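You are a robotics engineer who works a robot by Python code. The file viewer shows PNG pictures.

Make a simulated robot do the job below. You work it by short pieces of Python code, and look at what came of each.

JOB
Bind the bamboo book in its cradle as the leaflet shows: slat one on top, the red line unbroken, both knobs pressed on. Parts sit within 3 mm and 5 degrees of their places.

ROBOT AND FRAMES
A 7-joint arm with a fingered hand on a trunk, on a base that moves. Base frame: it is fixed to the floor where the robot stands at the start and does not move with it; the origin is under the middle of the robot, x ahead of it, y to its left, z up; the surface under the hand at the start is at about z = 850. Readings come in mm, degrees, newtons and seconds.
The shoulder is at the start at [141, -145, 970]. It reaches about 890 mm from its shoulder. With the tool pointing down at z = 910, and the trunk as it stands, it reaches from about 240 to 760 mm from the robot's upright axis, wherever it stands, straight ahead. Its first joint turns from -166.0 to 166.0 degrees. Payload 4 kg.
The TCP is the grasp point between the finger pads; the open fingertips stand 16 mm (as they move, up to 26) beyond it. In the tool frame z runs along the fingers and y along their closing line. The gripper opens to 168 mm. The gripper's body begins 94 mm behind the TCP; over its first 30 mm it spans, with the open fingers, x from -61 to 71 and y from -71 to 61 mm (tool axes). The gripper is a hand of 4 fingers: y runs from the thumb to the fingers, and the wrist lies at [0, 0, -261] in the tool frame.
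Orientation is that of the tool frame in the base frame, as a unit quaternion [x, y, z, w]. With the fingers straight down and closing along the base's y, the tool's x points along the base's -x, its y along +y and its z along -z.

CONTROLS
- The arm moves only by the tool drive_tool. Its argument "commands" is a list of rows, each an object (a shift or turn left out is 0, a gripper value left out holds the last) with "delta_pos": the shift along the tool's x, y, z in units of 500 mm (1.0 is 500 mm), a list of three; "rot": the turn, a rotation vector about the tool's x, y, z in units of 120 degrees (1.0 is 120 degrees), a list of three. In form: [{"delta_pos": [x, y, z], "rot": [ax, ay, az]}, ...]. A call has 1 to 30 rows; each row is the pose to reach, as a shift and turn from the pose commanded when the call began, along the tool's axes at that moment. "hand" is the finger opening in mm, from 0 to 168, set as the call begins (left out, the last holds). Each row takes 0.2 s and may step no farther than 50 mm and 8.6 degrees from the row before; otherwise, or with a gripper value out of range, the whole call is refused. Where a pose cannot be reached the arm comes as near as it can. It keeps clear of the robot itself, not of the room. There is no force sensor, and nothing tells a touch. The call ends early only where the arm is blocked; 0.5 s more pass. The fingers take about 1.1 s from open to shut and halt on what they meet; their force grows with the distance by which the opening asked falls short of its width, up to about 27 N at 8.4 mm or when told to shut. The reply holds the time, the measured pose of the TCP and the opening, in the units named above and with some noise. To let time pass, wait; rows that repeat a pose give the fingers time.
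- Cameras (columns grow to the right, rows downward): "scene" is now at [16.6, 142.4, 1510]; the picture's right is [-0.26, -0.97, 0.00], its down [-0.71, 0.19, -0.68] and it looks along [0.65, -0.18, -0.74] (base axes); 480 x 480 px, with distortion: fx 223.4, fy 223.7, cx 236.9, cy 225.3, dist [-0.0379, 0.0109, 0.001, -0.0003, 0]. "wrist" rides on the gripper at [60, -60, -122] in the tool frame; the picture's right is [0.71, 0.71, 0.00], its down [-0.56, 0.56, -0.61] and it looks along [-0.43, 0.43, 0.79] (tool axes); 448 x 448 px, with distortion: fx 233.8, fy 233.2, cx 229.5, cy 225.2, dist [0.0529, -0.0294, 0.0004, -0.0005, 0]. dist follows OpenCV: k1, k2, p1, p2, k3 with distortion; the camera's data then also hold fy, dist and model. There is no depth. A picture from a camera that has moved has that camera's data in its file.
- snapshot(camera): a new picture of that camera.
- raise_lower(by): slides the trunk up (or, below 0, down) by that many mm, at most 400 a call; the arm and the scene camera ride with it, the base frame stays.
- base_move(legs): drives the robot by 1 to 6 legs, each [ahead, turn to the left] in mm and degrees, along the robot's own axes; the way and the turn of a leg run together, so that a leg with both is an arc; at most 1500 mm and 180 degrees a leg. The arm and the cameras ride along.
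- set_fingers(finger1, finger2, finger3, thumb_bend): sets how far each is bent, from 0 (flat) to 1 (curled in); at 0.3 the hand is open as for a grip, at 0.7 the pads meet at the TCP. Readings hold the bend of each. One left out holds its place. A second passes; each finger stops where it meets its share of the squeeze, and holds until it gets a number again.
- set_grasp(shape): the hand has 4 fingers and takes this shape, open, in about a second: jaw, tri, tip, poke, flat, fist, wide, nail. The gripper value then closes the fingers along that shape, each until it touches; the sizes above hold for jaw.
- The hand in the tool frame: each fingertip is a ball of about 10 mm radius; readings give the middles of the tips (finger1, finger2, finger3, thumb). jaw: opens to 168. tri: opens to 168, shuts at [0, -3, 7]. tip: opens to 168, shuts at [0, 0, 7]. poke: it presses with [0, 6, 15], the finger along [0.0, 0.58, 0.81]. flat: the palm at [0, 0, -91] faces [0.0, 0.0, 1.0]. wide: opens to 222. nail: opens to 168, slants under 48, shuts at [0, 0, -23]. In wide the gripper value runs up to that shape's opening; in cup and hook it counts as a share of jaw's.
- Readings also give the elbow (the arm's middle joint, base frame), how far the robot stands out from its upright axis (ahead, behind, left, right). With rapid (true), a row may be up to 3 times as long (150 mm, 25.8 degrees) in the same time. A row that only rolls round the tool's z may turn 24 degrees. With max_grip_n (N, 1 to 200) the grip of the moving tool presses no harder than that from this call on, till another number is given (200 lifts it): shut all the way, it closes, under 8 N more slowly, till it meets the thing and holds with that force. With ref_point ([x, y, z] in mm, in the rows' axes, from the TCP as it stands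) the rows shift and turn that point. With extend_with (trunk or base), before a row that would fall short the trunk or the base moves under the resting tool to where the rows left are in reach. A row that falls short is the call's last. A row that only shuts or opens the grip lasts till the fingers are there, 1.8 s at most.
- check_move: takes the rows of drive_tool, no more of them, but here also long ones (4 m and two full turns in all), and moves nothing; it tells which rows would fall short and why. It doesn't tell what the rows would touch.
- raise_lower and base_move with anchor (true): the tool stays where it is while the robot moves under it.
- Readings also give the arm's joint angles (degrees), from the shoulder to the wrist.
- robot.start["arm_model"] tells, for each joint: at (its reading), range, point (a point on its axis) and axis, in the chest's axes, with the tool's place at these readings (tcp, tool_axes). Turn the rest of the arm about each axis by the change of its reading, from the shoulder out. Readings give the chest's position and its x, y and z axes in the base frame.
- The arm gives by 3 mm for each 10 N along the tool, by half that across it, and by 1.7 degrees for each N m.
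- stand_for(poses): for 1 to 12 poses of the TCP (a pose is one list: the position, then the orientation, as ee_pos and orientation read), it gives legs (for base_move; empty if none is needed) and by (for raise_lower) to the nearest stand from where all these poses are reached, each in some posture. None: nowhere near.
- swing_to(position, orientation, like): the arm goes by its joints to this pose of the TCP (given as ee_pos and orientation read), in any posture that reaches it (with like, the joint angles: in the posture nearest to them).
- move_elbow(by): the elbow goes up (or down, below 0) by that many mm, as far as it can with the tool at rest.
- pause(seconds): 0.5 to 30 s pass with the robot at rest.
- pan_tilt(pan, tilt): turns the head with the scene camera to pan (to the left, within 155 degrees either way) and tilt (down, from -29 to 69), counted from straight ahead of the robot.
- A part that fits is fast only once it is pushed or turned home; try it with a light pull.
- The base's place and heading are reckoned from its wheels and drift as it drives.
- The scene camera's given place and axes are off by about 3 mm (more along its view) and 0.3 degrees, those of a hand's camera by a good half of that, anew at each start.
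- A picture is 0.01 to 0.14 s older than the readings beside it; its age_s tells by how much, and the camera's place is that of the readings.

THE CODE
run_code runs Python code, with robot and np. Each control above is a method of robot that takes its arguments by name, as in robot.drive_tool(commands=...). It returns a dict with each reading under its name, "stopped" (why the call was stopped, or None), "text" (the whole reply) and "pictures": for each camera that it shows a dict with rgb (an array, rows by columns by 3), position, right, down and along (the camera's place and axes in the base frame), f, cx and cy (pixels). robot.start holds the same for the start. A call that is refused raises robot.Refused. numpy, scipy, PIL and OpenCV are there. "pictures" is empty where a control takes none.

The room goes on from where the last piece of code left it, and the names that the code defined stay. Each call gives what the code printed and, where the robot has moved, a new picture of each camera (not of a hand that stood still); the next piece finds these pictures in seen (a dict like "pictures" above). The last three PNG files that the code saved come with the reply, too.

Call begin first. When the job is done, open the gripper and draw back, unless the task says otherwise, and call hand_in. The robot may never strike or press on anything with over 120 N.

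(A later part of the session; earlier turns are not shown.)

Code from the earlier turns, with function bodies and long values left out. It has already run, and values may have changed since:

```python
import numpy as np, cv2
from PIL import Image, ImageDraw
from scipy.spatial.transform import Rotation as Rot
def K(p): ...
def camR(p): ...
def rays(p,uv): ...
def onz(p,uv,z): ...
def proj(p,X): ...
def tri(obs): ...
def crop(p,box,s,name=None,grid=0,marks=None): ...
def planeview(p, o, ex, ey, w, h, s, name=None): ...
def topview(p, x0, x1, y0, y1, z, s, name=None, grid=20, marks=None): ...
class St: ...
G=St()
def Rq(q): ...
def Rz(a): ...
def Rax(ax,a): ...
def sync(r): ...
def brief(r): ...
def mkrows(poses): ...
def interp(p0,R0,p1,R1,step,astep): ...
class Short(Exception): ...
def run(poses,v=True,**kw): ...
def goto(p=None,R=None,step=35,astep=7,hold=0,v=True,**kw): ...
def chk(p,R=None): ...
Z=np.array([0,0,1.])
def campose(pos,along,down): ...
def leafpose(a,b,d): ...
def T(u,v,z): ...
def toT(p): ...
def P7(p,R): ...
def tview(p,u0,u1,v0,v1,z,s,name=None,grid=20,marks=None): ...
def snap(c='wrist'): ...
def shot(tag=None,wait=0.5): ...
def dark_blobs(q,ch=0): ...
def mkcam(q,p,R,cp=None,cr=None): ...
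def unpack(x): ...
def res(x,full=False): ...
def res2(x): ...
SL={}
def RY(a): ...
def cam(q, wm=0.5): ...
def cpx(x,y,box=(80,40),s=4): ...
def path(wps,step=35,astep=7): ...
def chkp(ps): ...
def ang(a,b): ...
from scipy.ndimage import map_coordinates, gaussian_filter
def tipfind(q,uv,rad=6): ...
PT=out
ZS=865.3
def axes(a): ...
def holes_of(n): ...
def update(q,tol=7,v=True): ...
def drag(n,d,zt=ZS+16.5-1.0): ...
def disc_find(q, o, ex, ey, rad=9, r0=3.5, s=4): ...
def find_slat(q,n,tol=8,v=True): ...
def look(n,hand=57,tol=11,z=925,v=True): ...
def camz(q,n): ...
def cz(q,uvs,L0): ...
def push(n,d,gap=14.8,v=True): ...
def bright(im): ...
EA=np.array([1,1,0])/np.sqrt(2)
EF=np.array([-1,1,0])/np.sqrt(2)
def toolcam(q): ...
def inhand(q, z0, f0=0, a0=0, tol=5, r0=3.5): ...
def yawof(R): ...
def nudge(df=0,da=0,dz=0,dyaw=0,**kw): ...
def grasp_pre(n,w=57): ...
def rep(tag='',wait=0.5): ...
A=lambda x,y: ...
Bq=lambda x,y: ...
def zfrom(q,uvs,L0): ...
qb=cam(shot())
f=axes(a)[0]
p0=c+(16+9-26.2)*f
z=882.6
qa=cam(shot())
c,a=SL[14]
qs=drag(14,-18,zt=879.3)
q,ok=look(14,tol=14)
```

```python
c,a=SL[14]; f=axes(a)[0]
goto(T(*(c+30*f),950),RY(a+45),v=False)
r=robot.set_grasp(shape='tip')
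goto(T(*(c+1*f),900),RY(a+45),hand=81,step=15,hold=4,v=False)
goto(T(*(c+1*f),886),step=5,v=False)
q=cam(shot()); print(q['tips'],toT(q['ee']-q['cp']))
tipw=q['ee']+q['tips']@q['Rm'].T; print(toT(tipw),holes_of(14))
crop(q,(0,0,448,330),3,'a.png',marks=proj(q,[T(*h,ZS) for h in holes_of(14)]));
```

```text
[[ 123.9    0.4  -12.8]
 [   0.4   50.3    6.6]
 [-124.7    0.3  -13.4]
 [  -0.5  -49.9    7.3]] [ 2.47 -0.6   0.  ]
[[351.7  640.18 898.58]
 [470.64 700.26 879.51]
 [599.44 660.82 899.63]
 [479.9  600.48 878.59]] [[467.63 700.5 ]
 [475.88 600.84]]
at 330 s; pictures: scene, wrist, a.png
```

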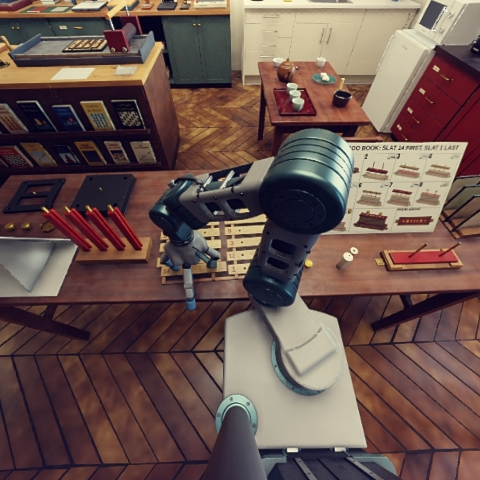

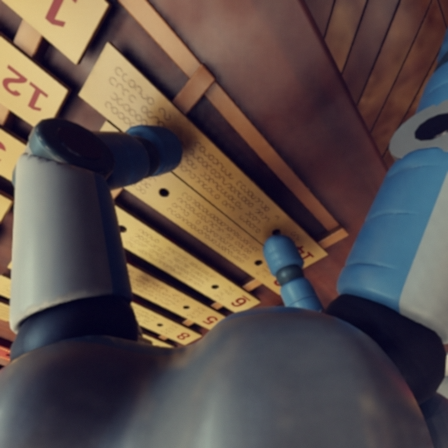

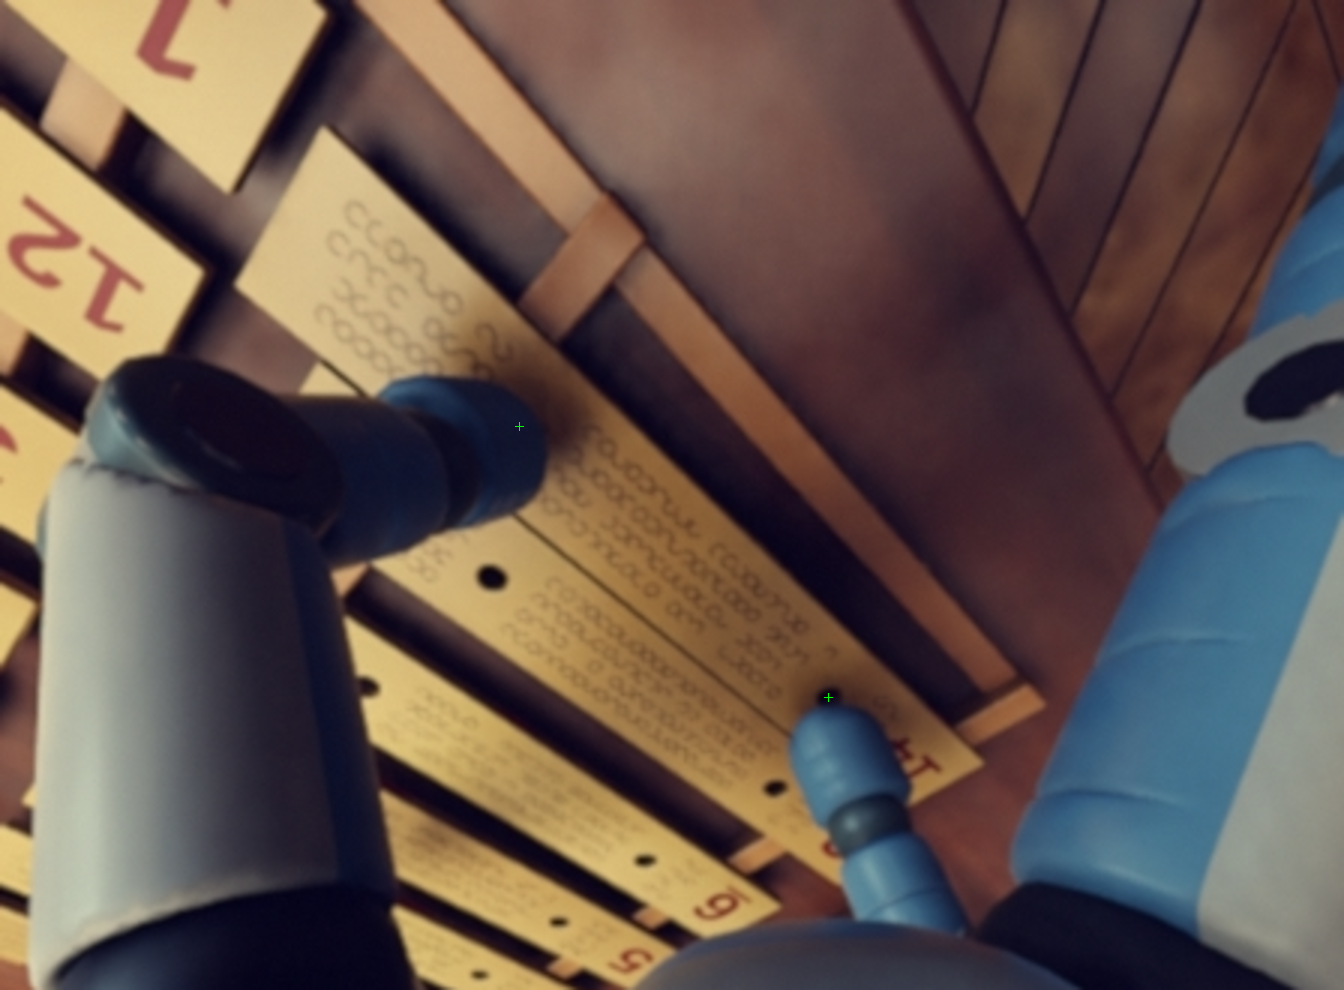

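```python
goto(T(*(c+0*f),880.3),step=2.5,v=False)
goto(T(*(c-5*f),880.3),step=1,v=False); qa=cam(shot())
goto(T(*(c-24*f+np.array([0,3])),880.3),step=2,v=False); qb=cam(shot())
nudge(dz=25,step=8)
Image.fromarray(np.hstack([bright(crop(x,(60,20,380,320),2.2)) for x in (qa,qb)])).save('a.png')
goto(T(*(c+35*f),935),RY(a),v=False); r=robot.set_grasp(shape='jaw')
SL[14]=(c-10*f,a)
q,ok=look(14,tol=14)
```

```text
slat 14 [468.5  651.02] moved [6.71 1.17] ang 5.59 (4.73) L 100.13 r 3.47
at 341 s; pictures: scene, wrist, a.png
```

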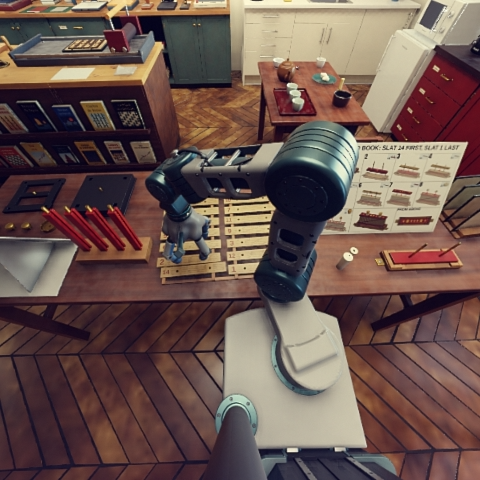

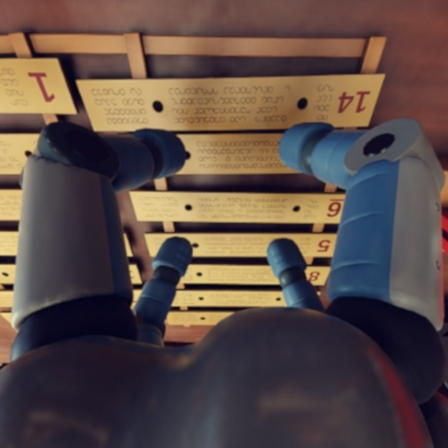

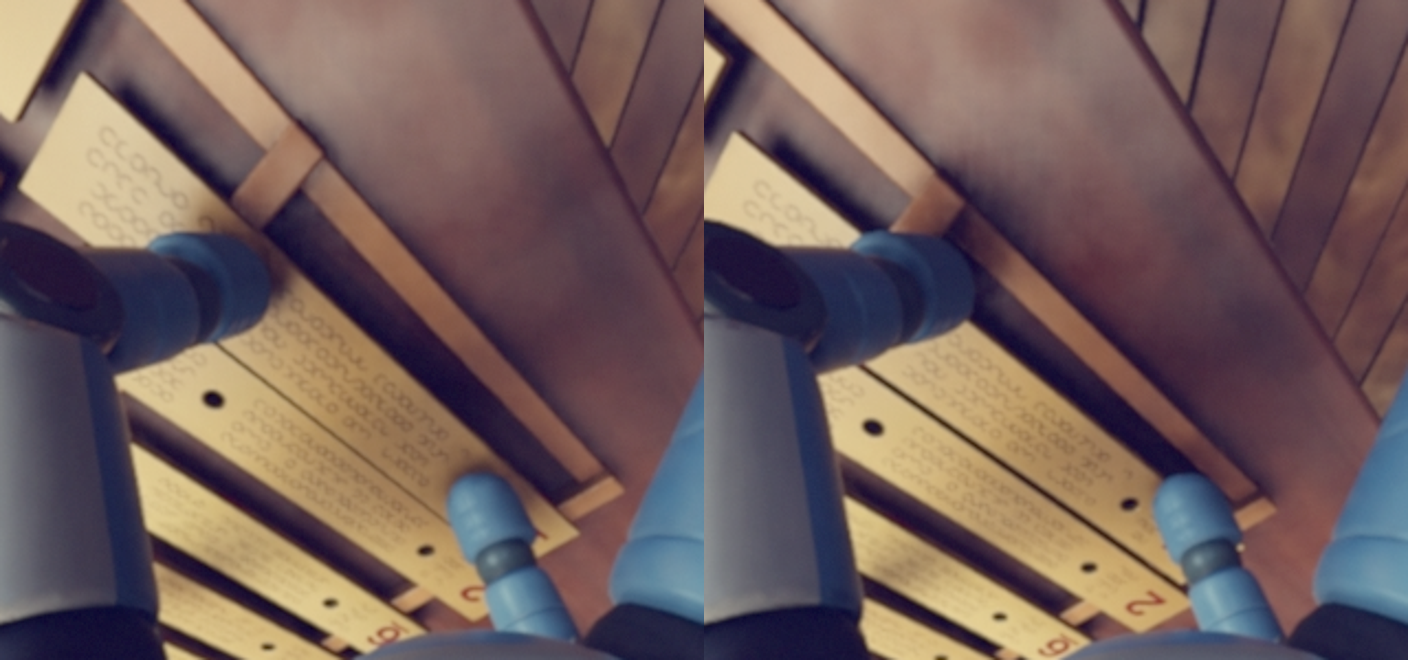

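```python
goto(T(530,650,925),RY(4),hand=120,v=False); q=cam(shot())
SL[2]=(np.array([503.5,669.5]),4.6); find_slat(q,2); find_slat(q,14)
goto(T(540,570,960),RY(4),v=False); q=cam(shot())
tview(q,430,560,490,640,ZS,7,'a.png',10);
r=robot.set_grasp(shape='poke'); print(r['fingertips'],r['bend'])
print(chkp(path([(T(530,565,960),RY(139)),(T(510,560,885),RY(139)),(T(470,557,885),RY(139))],45,8)))
```

```text
no hole 2 0.038175106 3.9512543900432218 0.7983155221248213
 slat 14 [468.41 652.05] moved [-0.09  1.03] ang 5.61 (5.59) L 100.31 r 3.56
[[20.5, 0.4, -21.7], [-0.9, 18.9, -24.1], [-20.2, 0.2, -23.6], [-0.2, 3.5, 4.8]] [0.72, 0.73, 0.73, 0.7]
every row is in reach
at 346 s; pictures: scene, wrist, a.png
```

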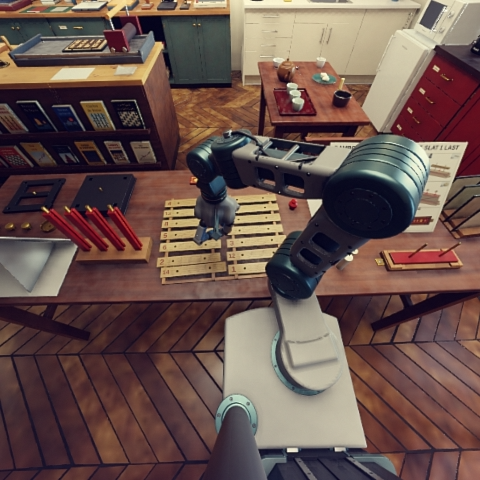

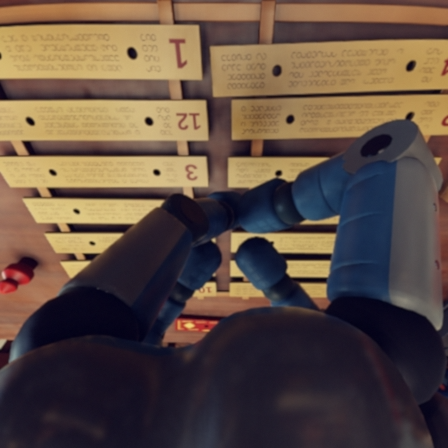

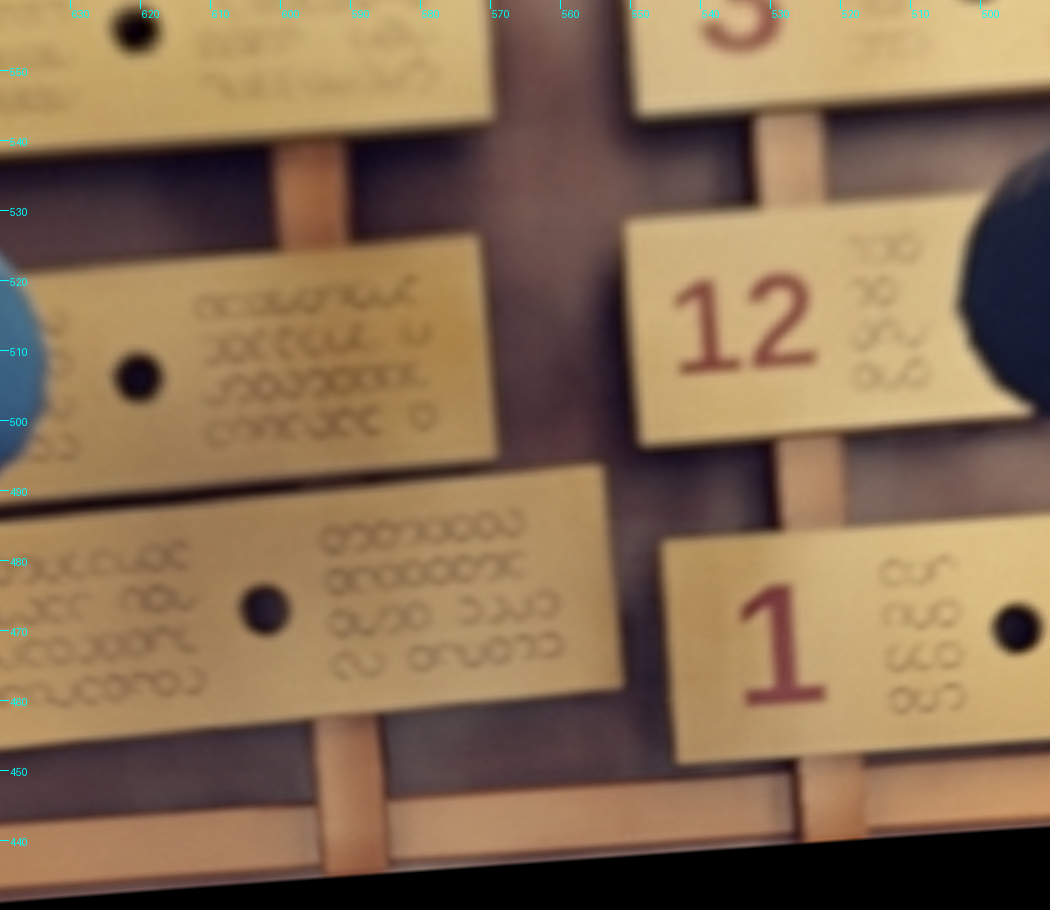

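```python
goto(T(516,560.3,900),RY(139),step=20,v=False)
goto(T(516,560.3,882),step=6,v=False); q=cam(shot()); print(toT(q['ee']+q['Rm']@q['tips'][3]))
d=toT(q['ee']-q['cp'])
goto(T(515,560.3-d[1]*0.7,874.5),step=3,v=False)
goto(T(494,558.7-d[1]*0.7,874.5),step=3,v=False)
goto(T(476,560.5-d[1]*0.7,874.5),step=3,v=False); qb=cam(shot()); print(toT(qb['ee']+qb['Rm']@qb['tips'][3]))
nudge(dz=30,step=8)
goto(T(520,630,950),RY(0),v=False); r=robot.set_grasp(shape='jaw')
SL[14]=(np.array([456.,652]),-3.5)
q,ok=look(14,tol=12)
```

```text
[517.11 560.11 873.6 ]
[478.37 560.6  867.1 ]
 slat 14 [457.   652.17] moved [1.   0.17] ang -3.40 (-3.50) L 100.04 r 3.46
at 365 s; pictures: scene, wrist
```

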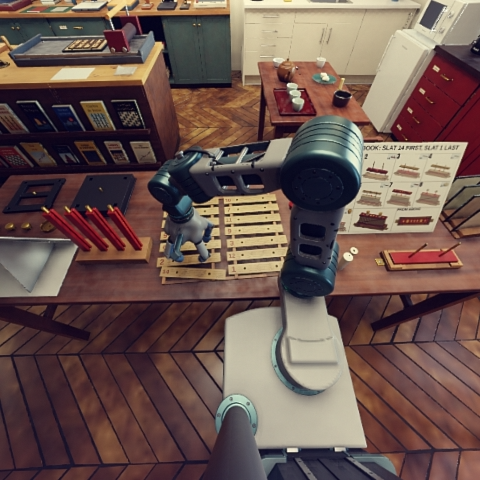

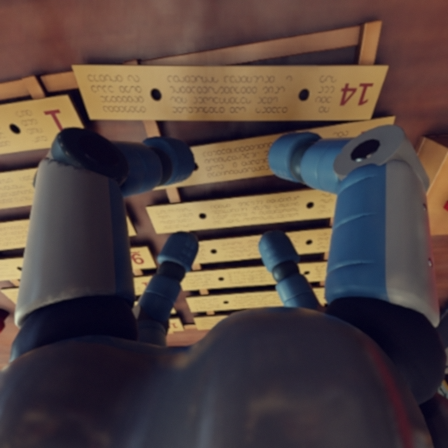

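```python
ZS=865.6
def pushline(p0,p1,a,h,w=55):
    z=ZS+h+7
    goto(T(*p0,895),RY(a),hand=w,step=20,hold=1,v=False)
    goto(T(*p0,z+4),step=5,v=False)
    q=cam(shot()); d=toT(q['ee']-q['cp']); d[2]=0; d=np.clip(d,-2.5,2.5)[:2]*0.7
    goto(T(*(p0-d),z),step=2.5,hold=1,v=False)
    goto(T(*(p1-d),z),step=2.5,v=False)
    qb=cam(shot())
    b=(p0-p1)/np.linalg.norm(p0-p1)
    goto(T(*(p1-d+2*b),z+2),step=3,v=False)
    nudge(dz=18,step=10)
    return qb
pushline(np.array([480.6-26.2,634]),np.array([480.6-26.2-6,634]),0,6.5)
SL[14]=(np.array([452.,652]),-3.4); q,ok=look(14,tol=8)
c,a=SL[14]
g0=(c[0]+502.9+0.0)/2
pushline(np.array([g0-26.2,660]),np.array([g0-26.2-9,660]),3.5,5.5)
SL[14]=(np.array([447.,652]),1); q,ok=look(14,tol=10)
```

```text
slat 14 [453.64 653.3 ] moved [1.64 1.3 ] ang -2.90 (-3.40) L 99.80 r 3.42
 slat 14 [447.74 653.02] moved [0.74 1.02] ang 0.27 (1.00) L 100.31 r 3.48
at 381 s; pictures: scene, wrist
```

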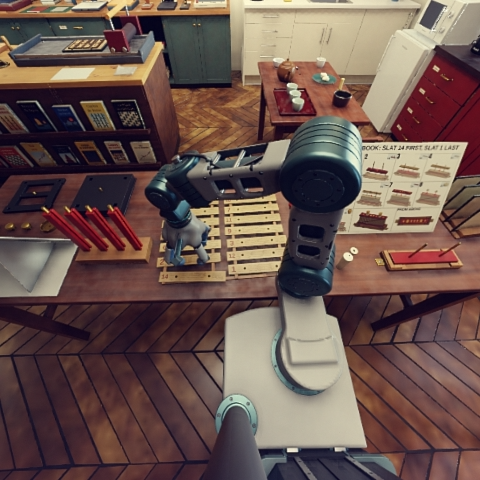

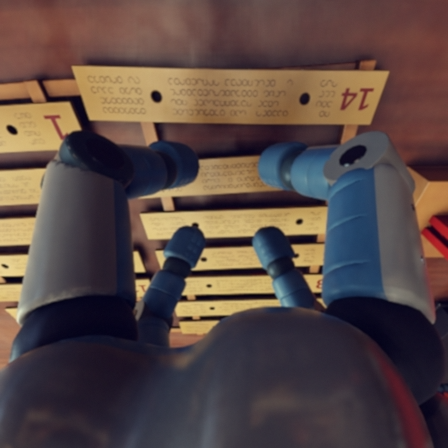

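```python
q,ih=grasp_pre(14,57)
nudge(0,0,-(ih[2]-8),step=3.5,hold=1)
for i in range(7):
    q,ih=rep('cz %.1f'%G.p[2]); print('   ee',toT(q['ee']))
    if i<6: nudge(dz=-1)
```

```text
pre [-0.66 -1.27 15.06  0.05] [1.36 3.29 0.18 0.73 3.09 0.3 ]
 pre [-0.62  0.56 14.99 -0.22] [1.38 3.18 0.23 1.21 3.24 0.19]
 pre [ 0.04  0.47 14.7   0.42] [1.43 3.27 0.14 1.69 3.28 0.15]
cz 874.3 387.0 [-0.24 -0.92  7.98 -0.1 ] sc [1.62 1.86] w 57.6 r [36.6 38.  38.2 37.5] z [5.3 6.4 6.7 6.6]
   ee [447.81 653.16 873.3 ]
cz 873.3 388.1 [-0.37 -1.15  6.29 -0.08] sc [1.58 1.95] w 57.6 r [36.6 38.  38.2 37.5] z [5.3 6.4 6.7 6.6]
   ee [447.92 653.5  871.9 ]
cz 872.3 389.1 [-0.37 -0.26  5.17 -0.08] sc [1.63 1.97] w 57.6 r [36.6 38.  38.2 37.5] z [5.3 6.4 6.7 6.6]
   ee [448.7  652.15 870.8 ]
cz 871.3 389.9 [-0.38 -0.26  5.19 -0.1 ] sc [1.59 1.96] w 57.6 r [36.6 38.  38.2 37.5] z [5.3 6.4 6.7 6.6]
   ee [448.7  652.15 870.8 ]
cz 870.3 390.8 [-0.24 -0.36  4.18 -0.09] sc [1.64 2.01] w 57.6 r [36.6 38.  38.2 37.5] z [5.3 6.4 6.7 6.6]
   ee [446.68 652.75 869.8 ]
cz 869.3 391.8 [-0.31 -0.42  2.94 -0.08] sc [1.7  2.06] w 57.6 r [36.6 38.  38.2 37.5] z [5.3 6.4 6.7 6.6]
   ee [447.45 652.96 869.1 ]
cz 868.3 392.8 [-0.36 -0.48  1.97 -0.11] sc [1.69 2.  ] w 57.8 r [36.6 38.  38.2 37.5] z [5.3 6.4 6.7 6.6]
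   ee [447.06 653.27 866.7 ]
at 393 s; pictures: scene, wrist
```

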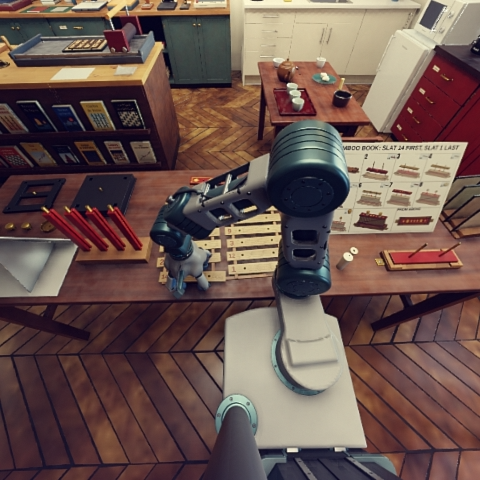

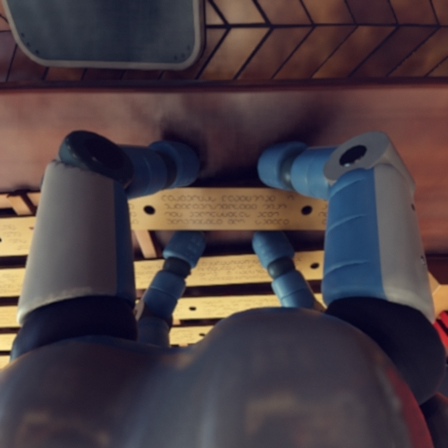

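```python
nudge(dz=2.3); q,ih=rep('pre')
r=goto(hand=0,max_grip_n=7,hold=5,v=False); rep('grip')
nudge(dz=4,step=3); nudge(df=8,dyaw=4,da=8,step=4)
for i in range(16):
    q,ih=rep(i,10)
    if q['w']<40: break
```

```text
pre 393.8 [-0.32 -0.67  3.94 -0.08] sc [1.62 2.03] w 57.8 r [36.6 38.  38.2 37.5] z [5.3 6.4 6.7 6.6]
grip 395.9 [-0.01 -0.29  3.09  0.07] sc [1.6  1.89] w 50.2 r [32.7  32.81 33.8  32.11] z [6.4 6.2 5.3 6.1]
0 407.5 [ 0.12 -0.16  3.39 -0.21] sc [1.42 1.52] w 49.3 r [32.41 32.81 33.8  32.11] z [6.7 6.2 5.3 6.1]
1 417.5 [ 0.03 -0.3   3.3   0.12] sc [1.42 1.53] w 49.7 r [32.41 32.81 33.8  32.11] z [6.7 6.2 5.3 6.1]
2 427.5 [ 0.07 -0.08  3.34 -0.3 ] sc [1.41 1.48] w 49.0 r [32.41 32.81 33.8  32.11] z [6.7 6.2 5.3 6.1]
3 437.5 [ 0.17 -0.13  3.25 -0.25] sc [1.39 1.51] w 49.7 r [32.41 32.81 33.8  32.11] z [6.7 6.2 5.3 6.1]
4 447.5 [ 0.15 -0.03  3.2  -0.33] sc [1.37 1.5 ] w 49.7 r [32.41 32.81 33.8  32.11] z [6.7 6.2 5.3 6.1]
5 457.5 [ 0.17 -0.    3.23 -0.28] sc [1.33 1.49] w 49.7 r [32.41 32.81 33.8  32.11] z [6.7 6.2 5.3 6.1]
6 467.5 [ 0.13 -0.01  3.29 -0.15] sc [1.43 1.49] w 49.5 r [32.41 32.81 33.8  32.11] z [6.7 6.2 5.3 6.1]
7 477.5 [ 0.11 -0.02  3.38 -0.19] sc [1.44 1.5 ] w 49.2 r [32.41 32.81 33.8  32.11] z [6.7 6.2 5.3 6.1]
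8 487.5 [ 0.12 -0.02  3.38 -0.21] sc [1.45 1.49] w 49.2 r [32.41 32.81 33.8  32.11] z [6.7 6.2 5.3 6.1]
9 497.5 [ 0.12  0.    3.19 -0.11] sc [1.42 1.52] w 49.8 r [32.41 32.81 33.8  32.11] z [6.7 6.2 5.3 6.1]
10 507.5 [ 0.12  0.06  3.36 -0.3 ] sc [1.43 1.49] w 49.6 r [32.41 32.81 33.8  32.11] z [6.7 6.2 5.3 6.1]
11 517.5 [ 0.11  0.04  3.41 -0.25] sc [1.43 1.47] w 48.8 r [32.41 32.81 33.8  32.11] z [6.7 6.2 5.3 6.1]
12 527.5 [ 0.05  0.04  3.25 -0.18] sc [1.39 1.47] w 49.4 r [32.41 32.81 33.8  32.11] z [6.7 6.2 5.3 6.1]
13 537.5 [ 0.14 -0.01  3.31 -0.17] sc [1.42 1.51] w 49.4 r [32.41 32.81 33.8  32.11] z [6.7 6.2 5.3 6.1]
14 547.5 [ 0.08  0.06  3.2  -0.28] sc [1.39 1.49] w 49.6 r [32.41 32.81 33.8  32.11] z [6.7 6.2 5.3 6.1]
15 557.5 [ 0.11  0.04  3.21 -0.3 ] sc [1.39 1.5 ] w 49.6 r [32.41 32.81 33.8  32.11] z [6.7 6.2 5.3 6.1]
at 558 s; pictures: scene, wrist
```

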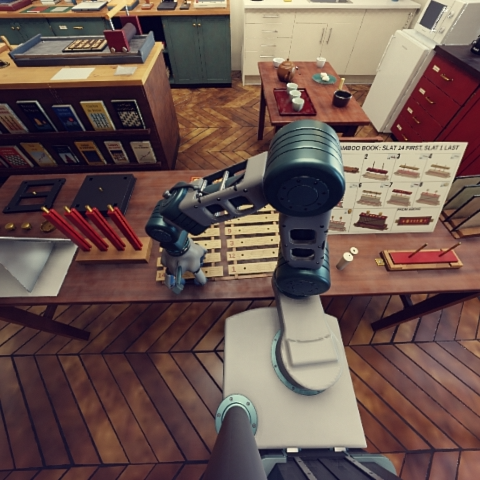

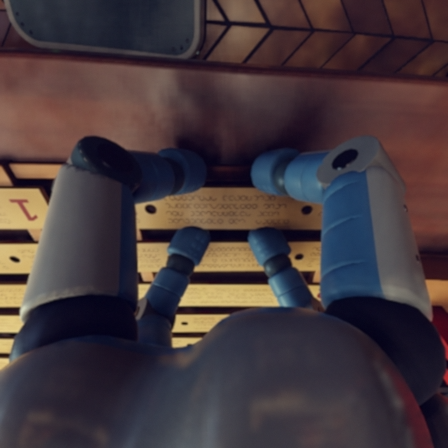

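```python
def hp(q):
    g=np.log(q['rgb'][...,:2].astype(np.float32).mean(2)+8); return cv2.GaussianBlur(g,(0,0),0.7)-cv2.GaussianBlur(g,(0,0),2.5)
def pshift(A,B,box,m=5):
    x0,y0,x1,y1=box; t=A[y0:y1,x0:x1]; s=cv2.matchTemplate(B[y0-m:y1+m,x0-m:x1+m],t,cv2.TM_CCOEFF_NORMED)
    j,i=np.unravel_index(s.argmax(),s.shape); d=np.array([i-m,j-m],float)
    if 0<i<2*m and 0<j<2*m:
        d+=[0.5*(s[j,i-1]-s[j,i+1])/(s[j,i-1]-2*s[j,i]+s[j,i+1]),0.5*(s[j-1,i]-s[j+1,i])/(s[j-1,i]-2*s[j,i]+s[j+1,i])]
    return d,s[j,i]
def held(q,ref,ih0,boxes=((163,201,205,221),(252,201,294,221))):
    A,B=hp(ref),hp(q); c=toolcam(q); P0=[];P1=[];sc=[]
    for b in boxes:
        d,s=pshift(A,B,b); uv=np.array([(b[0]+b[2]-1)/2,(b[1]+b[3]-1)/2]); sc.append(s)
        P0.append(onz(c,uv,ih0[2])); P1.append(onz(c,uv+d,ih0[2]))
    P0=np.array(P0);P1=np.array(P1); k=np.linalg.norm(P0[0]-P0[1])/np.linalg.norm(P1[0]-P1[1])
    m=(P1-P0).mean(0); d0=P0[1]-P0[0]; d1=P1[1]-P1[0]
    dy=np.degrees(np.arctan2(-(d1@EF),d1@EA)-np.arctan2(-(d0@EF),d0@EA))
    return np.array([m@EF,m@EA,(k-1)*(ih0[2]-G.camp[2]),dy]),min(sc)
REF=q; IH=ih
def rep2(tag='',wait=0.5,v=True):
    q=cam(shot(wait=wait)); d,s=held(q,REF,IH)
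    if v: print(tag,G.r['t'],'shift',d,'ncc %.2f'%s,'w',q['w'])
    if q['w']<40 or s<0.4: raise Exception('lost?')
    return q,d
nudge(dz=30,step=10); rep2('30',2)
nudge(dz=40,step=10)
for i in range(6): rep2('70',2)
```

```text
30 560.6 shift [-0.03  0.01  0.02  0.07] ncc 0.93 w 49.4
70 563.9 shift [-0.09  0.04  0.14 -0.05] ncc 0.93 w 49.5
70 565.9 shift [-0.08  0.05  0.16 -0.07] ncc 0.94 w 49.5
70 567.9 shift [-0.08  0.05  0.17 -0.06] ncc 0.94 w 49.5
70 569.9 shift [-0.08  0.05  0.15 -0.07] ncc 0.94 w 49.5
70 571.9 shift [ 0.    0.02 -0.05  0.13] ncc 0.93 w 49.5
70 573.9 shift [-0.01  0.02 -0.07  0.13] ncc 0.92 w 49.5
at 574 s; pictures: scene, wrist
```

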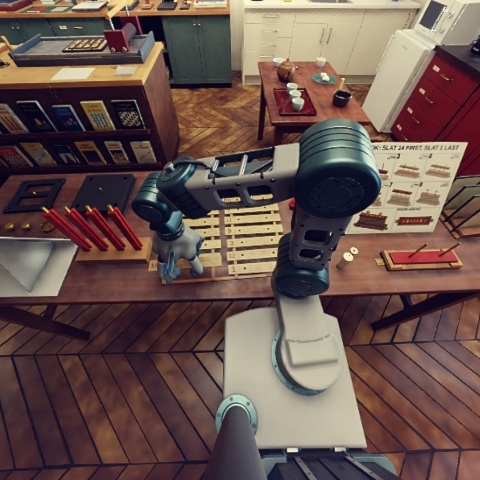

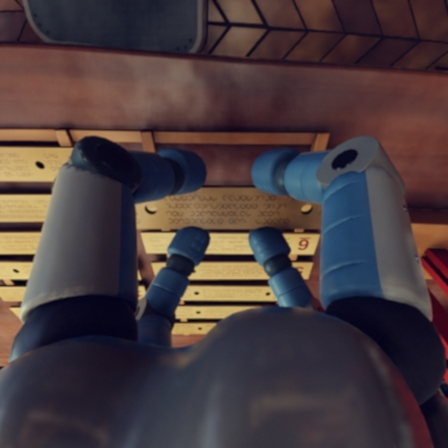

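```python
def spath(wps,vmax=22,acc=6,astep=6):
    # ramped polyline through waypoints
    Ps=[G.p]+[np.array(p,float) for p,R in wps]; Rs=[G.R]+[R for p,R in wps]
    ds=[max(np.linalg.norm(Ps[i+1]-Ps[i]),np.degrees(Rot.from_matrix(Rs[i].T@Rs[i+1]).magnitude())*vmax/astep,1e-6) for i in range(len(wps))]
    S=np.r_[0,np.cumsum(ds)]; L=S[-1]; n=1
    while True:
        v=np.minimum(vmax,np.minimum(acc*np.arange(1,n+1),acc*np.arange(n,0,-1))).astype(float)
        if v.sum()>=L: break
        n+=1
    s=np.cumsum(v)*L/v.sum(); out=[]
    for x in s:
        i=min(np.searchsorted(S,x-1e-9)-1,len(ds)-1); i=max(i,0); t=min((x-S[i])/ds[i],1)
        out.append((Ps[i]+(Ps[i+1]-Ps[i])*t,Rs[i]@Rot.from_rotvec(Rot.from_matrix(Rs[i].T@Rs[i+1]).as_rotvec()*t).as_matrix()))
    return out
def sgo(wps,vmax=22,acc=6,check=False,**kw):
    ps=spath(wps,vmax,acc)
    if check:
        t=chkp(ps[:30])
        if not t.startswith('every'): raise Exception(t)
    return run(ps,v=False,**kw)
sgo([(T(580,600,990),RY(1))],check=True); rep2('a')
sgo([(T(605,400,1100),RY(1))],check=True); rep2('b'); print(G.r['joint angles'])
sgo([(T(580,220,1100),RY(1)),(T(560,0,1050),RY(1)),(T(541,-72.5,1000),RY(1))],check=True)
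q,d=rep2('c'); print(G.r['joint angles'])
crop(q,(60,40,400,300),3.5,'a.png',grid=20,marks=proj(q,PT));
```

```text
a 576.9 shift [-0.13  0.09  0.27 -0.07] ncc 0.91 w 49.3
b 580.7 shift [-0.1   0.08  0.3  -0.08] ncc 0.89 w 49.3
[27.8, -55.4, -14.2, 102.0, -1.8, 92.1, -16.8]
c 586.9 shift [-0.1   0.04  0.3   0.02] ncc 0.79 w 48.7
[75.6, -30.9, 13.0, 91.3, -0.1, 75.6, -90.8]
at 587 s; pictures: scene, wrist, a.png
```

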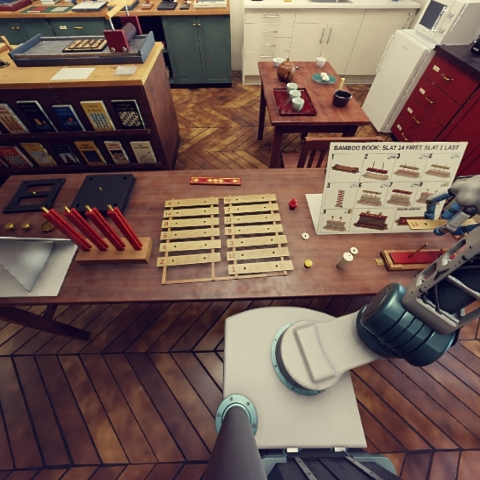

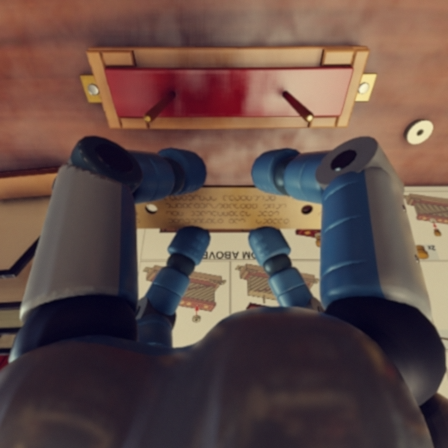

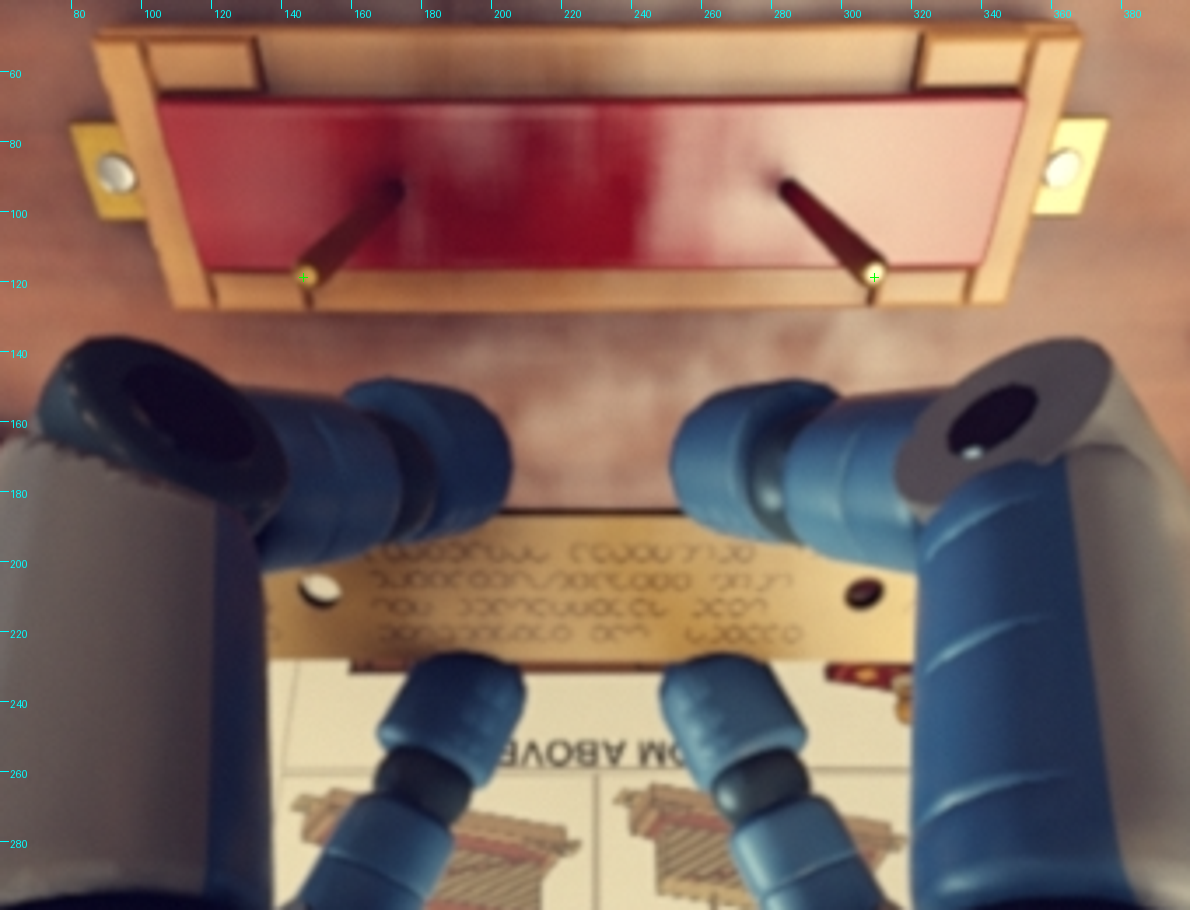

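```python
def tips_tool(q):
    c=toolcam(q); uv=[];s=[]
    for X in PT:
        p_,sc=tipfind(q,proj(q,X),3); uv.append(p_); s.append(sc)
    d=rays(c,uv); nz=q['Rm'].T@(-Z)   # true down in tool frame
    P_=d/(d@nz)[:,None]; P_*=100/np.linalg.norm(P_[0]-P_[1]); P_+=G.camp
    m=P_.mean(0); dd=P_[0]-P_[1]
    return np.array([m@EF,m@EA,m[2],np.degrees(np.arctan2(-(dd@EF),dd@EA))]),uv,s
goto(T(538,-72.7,983),RY(0.7),step=8,v=False)
qp,d=rep2('pre'); tp,uv,s=tips_tool(qp); print(tp,s,toT(qp['ee']-qp['cp']),np.degrees(Rot.from_matrix(qp['Rm']@qp['cR'].T).as_rotvec()))
ih=IH+d; print(ih)
nudge(tp[0]-ih[0],tp[1]-ih[1],0,tp[3]-ih[3],step=8)
qt,d=rep2('over'); print(toT(qt['cp']),toT(qt['ee']-qt['cp']),np.degrees(Rot.from_matrix(qt['Rm']@qt['cR'].T).as_rotvec()))
crop(qp,(60,40,400,240),3.5,'a.png',grid=20,marks=uv);crop(qt,(60,80,400,280),3.5,'b.png',grid=20);
Image.fromarray(np.vstack([np.array(tview(x,445,505,-205,60,875,5,None,10)) for x in (qp,qt)])).save('c.png')
```

```text
pre 588.5 shift [-0.14  0.01  0.36  0.13] ncc 0.77 w 48.3
[-43.65   0.31  17.3    0.28] [np.float64(43.483603194598146), np.float64(33.17424153211704)] [1.23 0.61 1.2 ] [-0.06 -0.1   0.12]
[-0.03  0.06  3.56 -0.17]
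over 590.8 shift [0.06 0.01 0.01 0.11] ncc 0.89 w 49.5
[494.38 -72.98 983.  ] [-0.74  1.81 -0.3 ] [-0.06 -0.1  -0.33]
at 591 s; pictures: scene, wrist, a.png, b.png, c.png
```

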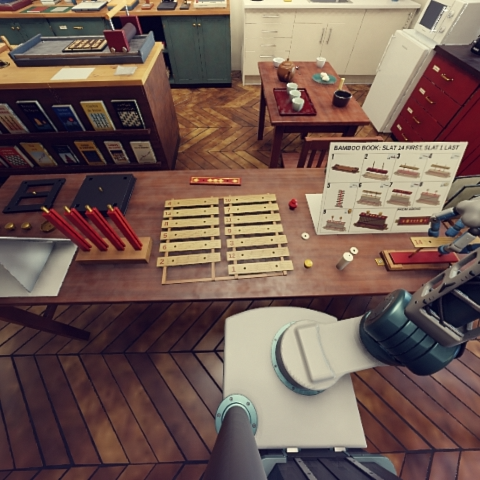

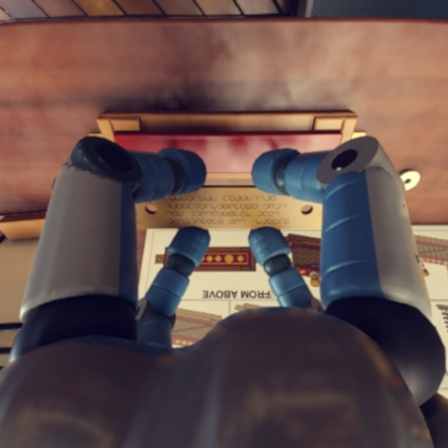

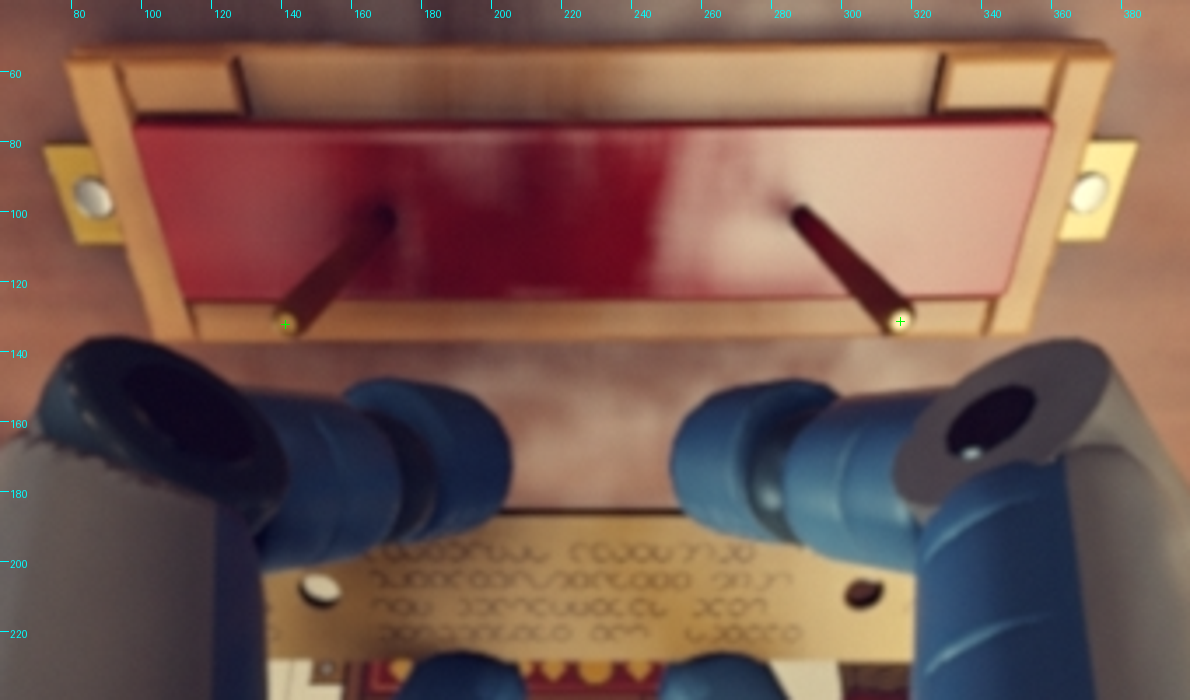

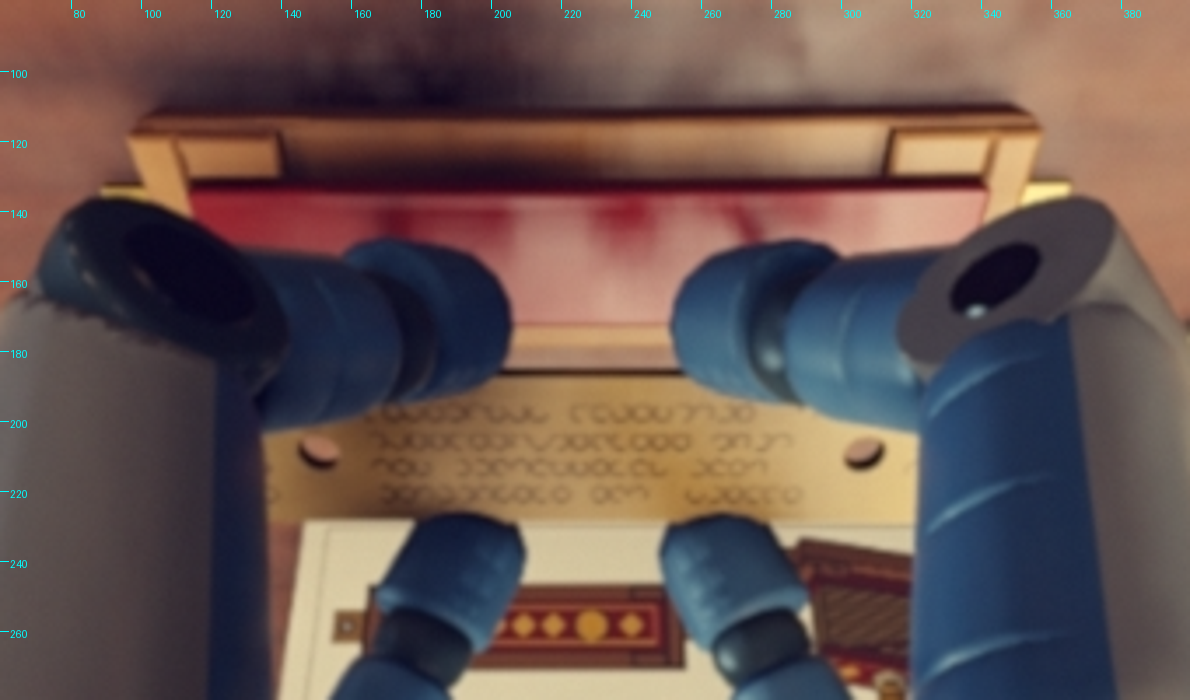

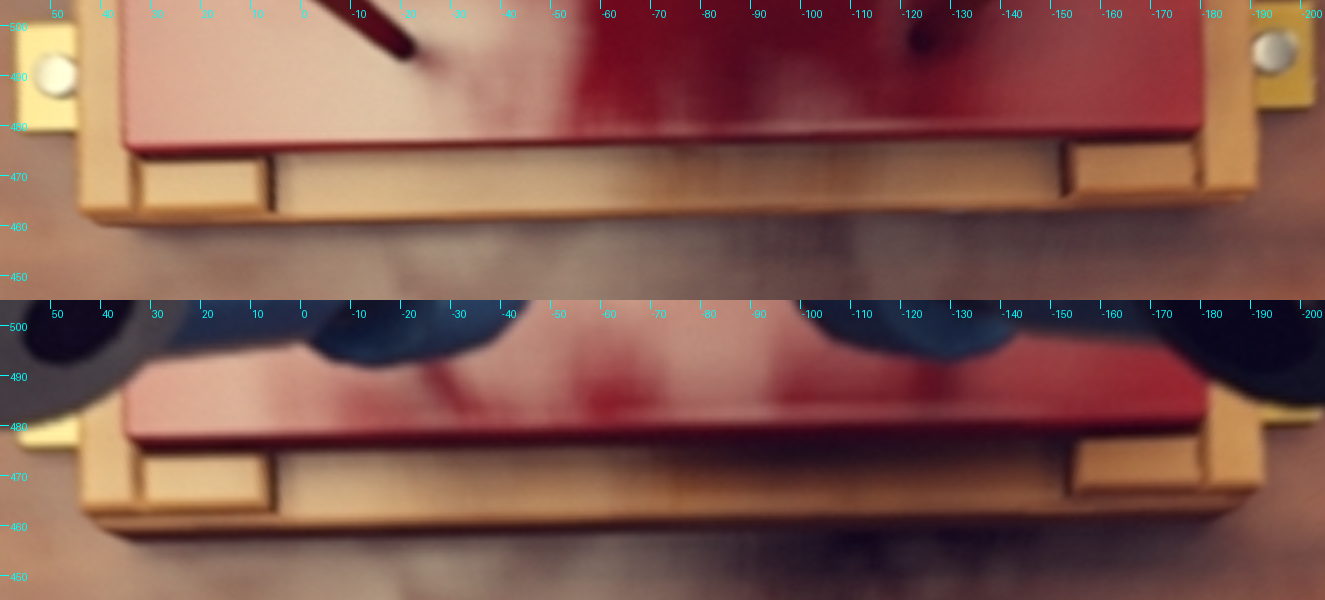

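```python
ZW=875.0; A0=1.0; f0_,e0_=axes(A0); F3=T(*f0_,0); E3=T(*e0_,0); C0=T(495.5,-73.3,ZW)
def prof(q,o,d,n,half,wid,s=5):
    # mean log brightness along direction d (from -half to half), averaged over +-wid along n
    im=planeview(q,o-d*half-n*wid,d,n,2*half+1/s,2*wid+1/s,s).astype(float)
    return np.arange(im.shape[1])/s-half,gaussian_filter(im[...,1].mean(0),1.5)
def pk(x,y):
    i=int(np.clip(y.argmax(),1,len(y)-2)); return x[i]+(x[1]-x[0])*0.5*(y[i-1]-y[i+1])/(y[i-1]-2*y[i]+y[i+1])
def cfeat(q):
    out=[]
    for s in (1,-1):
        x,y=prof(q,C0-F3*20.3+E3*92*s,F3,E3,5,8); fe=-20.3+pk(x,-np.gradient(y))
        x,y=prof(q,C0+F3*(fe-5)+E3*79.7*s,E3,F3,5.5,2.5); y=np.log(y+5); a1=79.7*s+pk(x,gaussian_filter(y,10)-y)
        x,y=prof(q,C0+F3*(fe-5)+E3*106.3*s,E3,F3,5.5,2.5); y=np.log(y+5); a2=106.3*s+pk(x,gaussian_filter(y,10)-y)
        out.append([fe,a1,a2])
    return np.array(out)
def cradle_cam(q,ref):
    # camera (u,v,z,yaw) that puts the block features where ref has them
    c=mkcam(q,q['cp'],Rz(np.degrees(Rot.from_matrix(q['Rm']@q['cR'].T).as_rotvec())[2])@TILT(q)@q['cR'])
    for it in range(3):
        f=cfeat(c); P_=np.c_[f[:,0],f[:,1:].mean(1)]; Q=np.c_[ref[:,0],ref[:,1:].mean(1)]
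        k=np.linalg.norm(Q[0]-Q[1])/np.linalg.norm(P_[0]-P_[1]); dy=ang(*Q)-ang(*P_)
        Pm=C0+F3*P_[:,0].mean()+E3*P_[:,1].mean(); Qm=C0+F3*Q[:,0].mean()+E3*Q[:,1].mean()
        pos=Qm+k*Rz(dy)@(c['position']-Pm); Rc=Rz(dy)@camR(c)
        c=dict(c); c['position']=pos; c['right'],c['down'],c['along']=Rc.T
    R=camR(c)@G.camr.T; c['R']=R; c['p']=c['position']-R@G.camp; c['fres']=np.abs(cfeat(c)-ref).max()
    return c
def TILT(q):
    rv=Rot.from_matrix(q['Rm']@q['cR'].T).as_rotvec(); rv[2]=0; return Rot.from_rotvec(rv*0.7).as_matrix()
CF=cfeat(qp); print(CF,cfeat(qt))
def tips_world(c):
    uv=[tipfind(c,proj(c,X),3)[0] for X in PT]
    P_=onz(c,uv,967); P_=c['position']+(P_-c['position'])*100/np.linalg.norm(P_[0]-P_[1]); return P_
cp_=cradle_cam(qp,CF); TW=tips_world(cp_); print(toT(TW),toT(cp_['p']))
def offs(q,ih):
    c=cradle_cam(q,CF); P_=(TW-c['p'])@c['R']
    # slide along true vertical to the slat's underside
    nz=c['R'].T@(-Z); gap=P_[:,2].mean()-(ih[2]+4); P_=P_-np.outer((P_[:,2]-(ih[2]+4))/nz[2],nz)
    m=P_.mean(0); dd=P_[0]-P_[1]
    return np.array([m@EF-ih[0],m@EA-ih[1],gap,np.degrees(np.arctan2(-(dd@EF),dd@EA))-ih[3]]),c
o,c=offs(qt,IH+d); print(o,toT(c['p']),c['fres'])
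```

```text
[[ -21.24   79.63  106.57]
 [ -20.97  -79.04 -106.04]] [[ -20.24   79.23  106.15]
 [ -19.81  -79.72 -106.75]]
[[ 494.2   -22.46  965.64]
 [ 496.04 -122.45  965.64]] [538.75 -72.17 982.99]
[ 1.64 -0.91  9.57  0.5 ] [493.29 -71.62 982.42] 0.03902766048099693
at 591 s; pictures: none, as the robot has not moved
```

```python
def align(gap=2.5,tol=0.45,nmax=8,v=True):
    for i in range(nmax):
        q,d=rep2(v=False); o,c=offs(q,IH+d)
        if v: print('  align',o,'held',d,'res %.2f'%c['fres'])
        if c['fres']>0.8: raise Exception('cradle features')
        if np.hypot(o[0],o[1])<tol and abs(o[3])<0.35 and abs(o[2]-gap)<1.2: return q,o,d
        nudge(o[0]*0.85,o[1]*0.85,-(o[2]-gap),o[3]*0.85,step=4)
    return q,o,d
q,o,d=align()
ims=[q]
for i in range(5):
    nudge(dz=-2,step=2); q,d=rep2(v=False); o,c=offs(q,IH+d); print('down',o,'held',d,q['w']); ims.append(q)
    if d[2]<-0.6: break
Image.fromarray(np.vstack([np.hstack([np.array(crop(x,(136,196,166,222),7)),np.array(crop(x,(291,196,321,222),7))]) for x in ims])).save('a.png')
```

```text
align [ 1.74 -0.9   9.3   0.72] held [-0.08  0.05  0.27 -0.09] res 0.04
  align [-0.3   0.17  2.59 -0.19] held [-0.11  0.04  0.28 -0.02] res 0.15
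down [-0.3   0.53  0.83 -0.18] held [-0.09  0.04  0.24 -0.04] 48.9
down [-0.18 -0.27 -1.25 -0.14] held [-0.06  0.    0.29 -0.05] 48.8
down [-0.15 -0.05 -3.18 -0.11] held [-0.02 -0.    0.13 -0.05] 49.6
down [-0.37  0.2  -4.8  -0.21] held [ 0.08  0.   -0.05  0.05] 49.7
down [-0.22  0.28 -7.03 -0.26] held [ 0.04 -0.01  0.12  0.07] 49.5
at 599 s; pictures: scene, wrist, a.png
```

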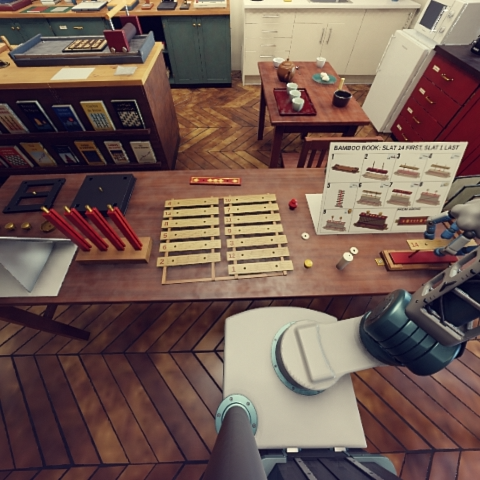

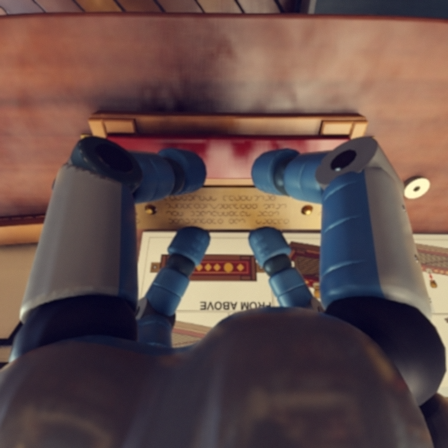

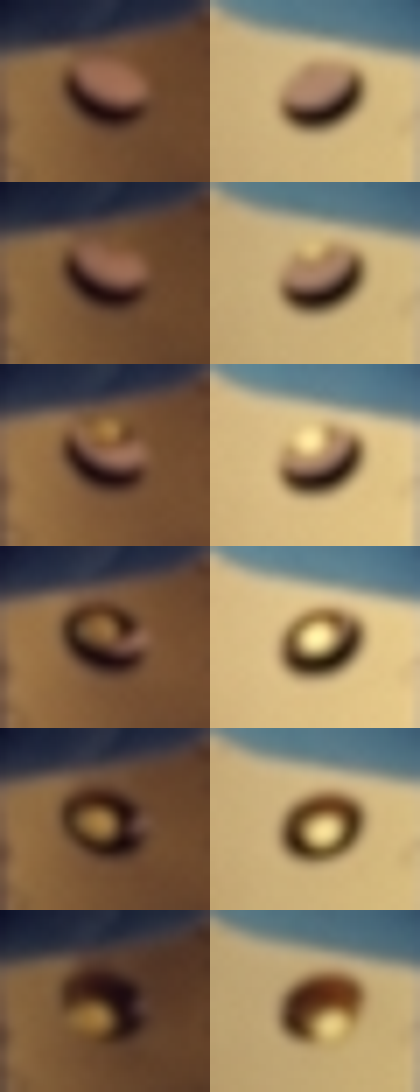

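```python
nudge(da=-0.5,df=-0.2,dz=-8,step=4)
for z in (935,912,898):
    nudge(dz=z-G.p[2],step=6); q,d=rep2(z); print(toT(q['ee']-q['cp']))
qa=q
goto(hand=64,hold=3,v=False); qb=cam(shot())
nudge(dz=90,step=15)
goto(T(538,-72.7,990),RY(0.7),step=15,v=False); qc=cam(shot())
Image.fromarray(np.vstack([bright(crop(x,(40,120,420,290),3)) for x in (qa,qb)])).save('a.png')
crop(qc,(60,30,400,160),3.5,'b.png');
```

```text
935 601.6 shift [0.06 0.04 0.01 0.03] ncc 0.88 w 49.5
[-0.64  1.26  0.1 ]
912 603.5 shift [ 0.    0.05  0.12 -0.06] ncc 0.85 w 49.2
[-0.15 -0.99  0.5 ]
898 605.1 shift [-0.04  0.02  0.27 -0.05] ncc 0.84 w 48.7
[ 0.25 -0.16 -0.5 ]
at 610 s; pictures: scene, wrist, a.png, b.png
```

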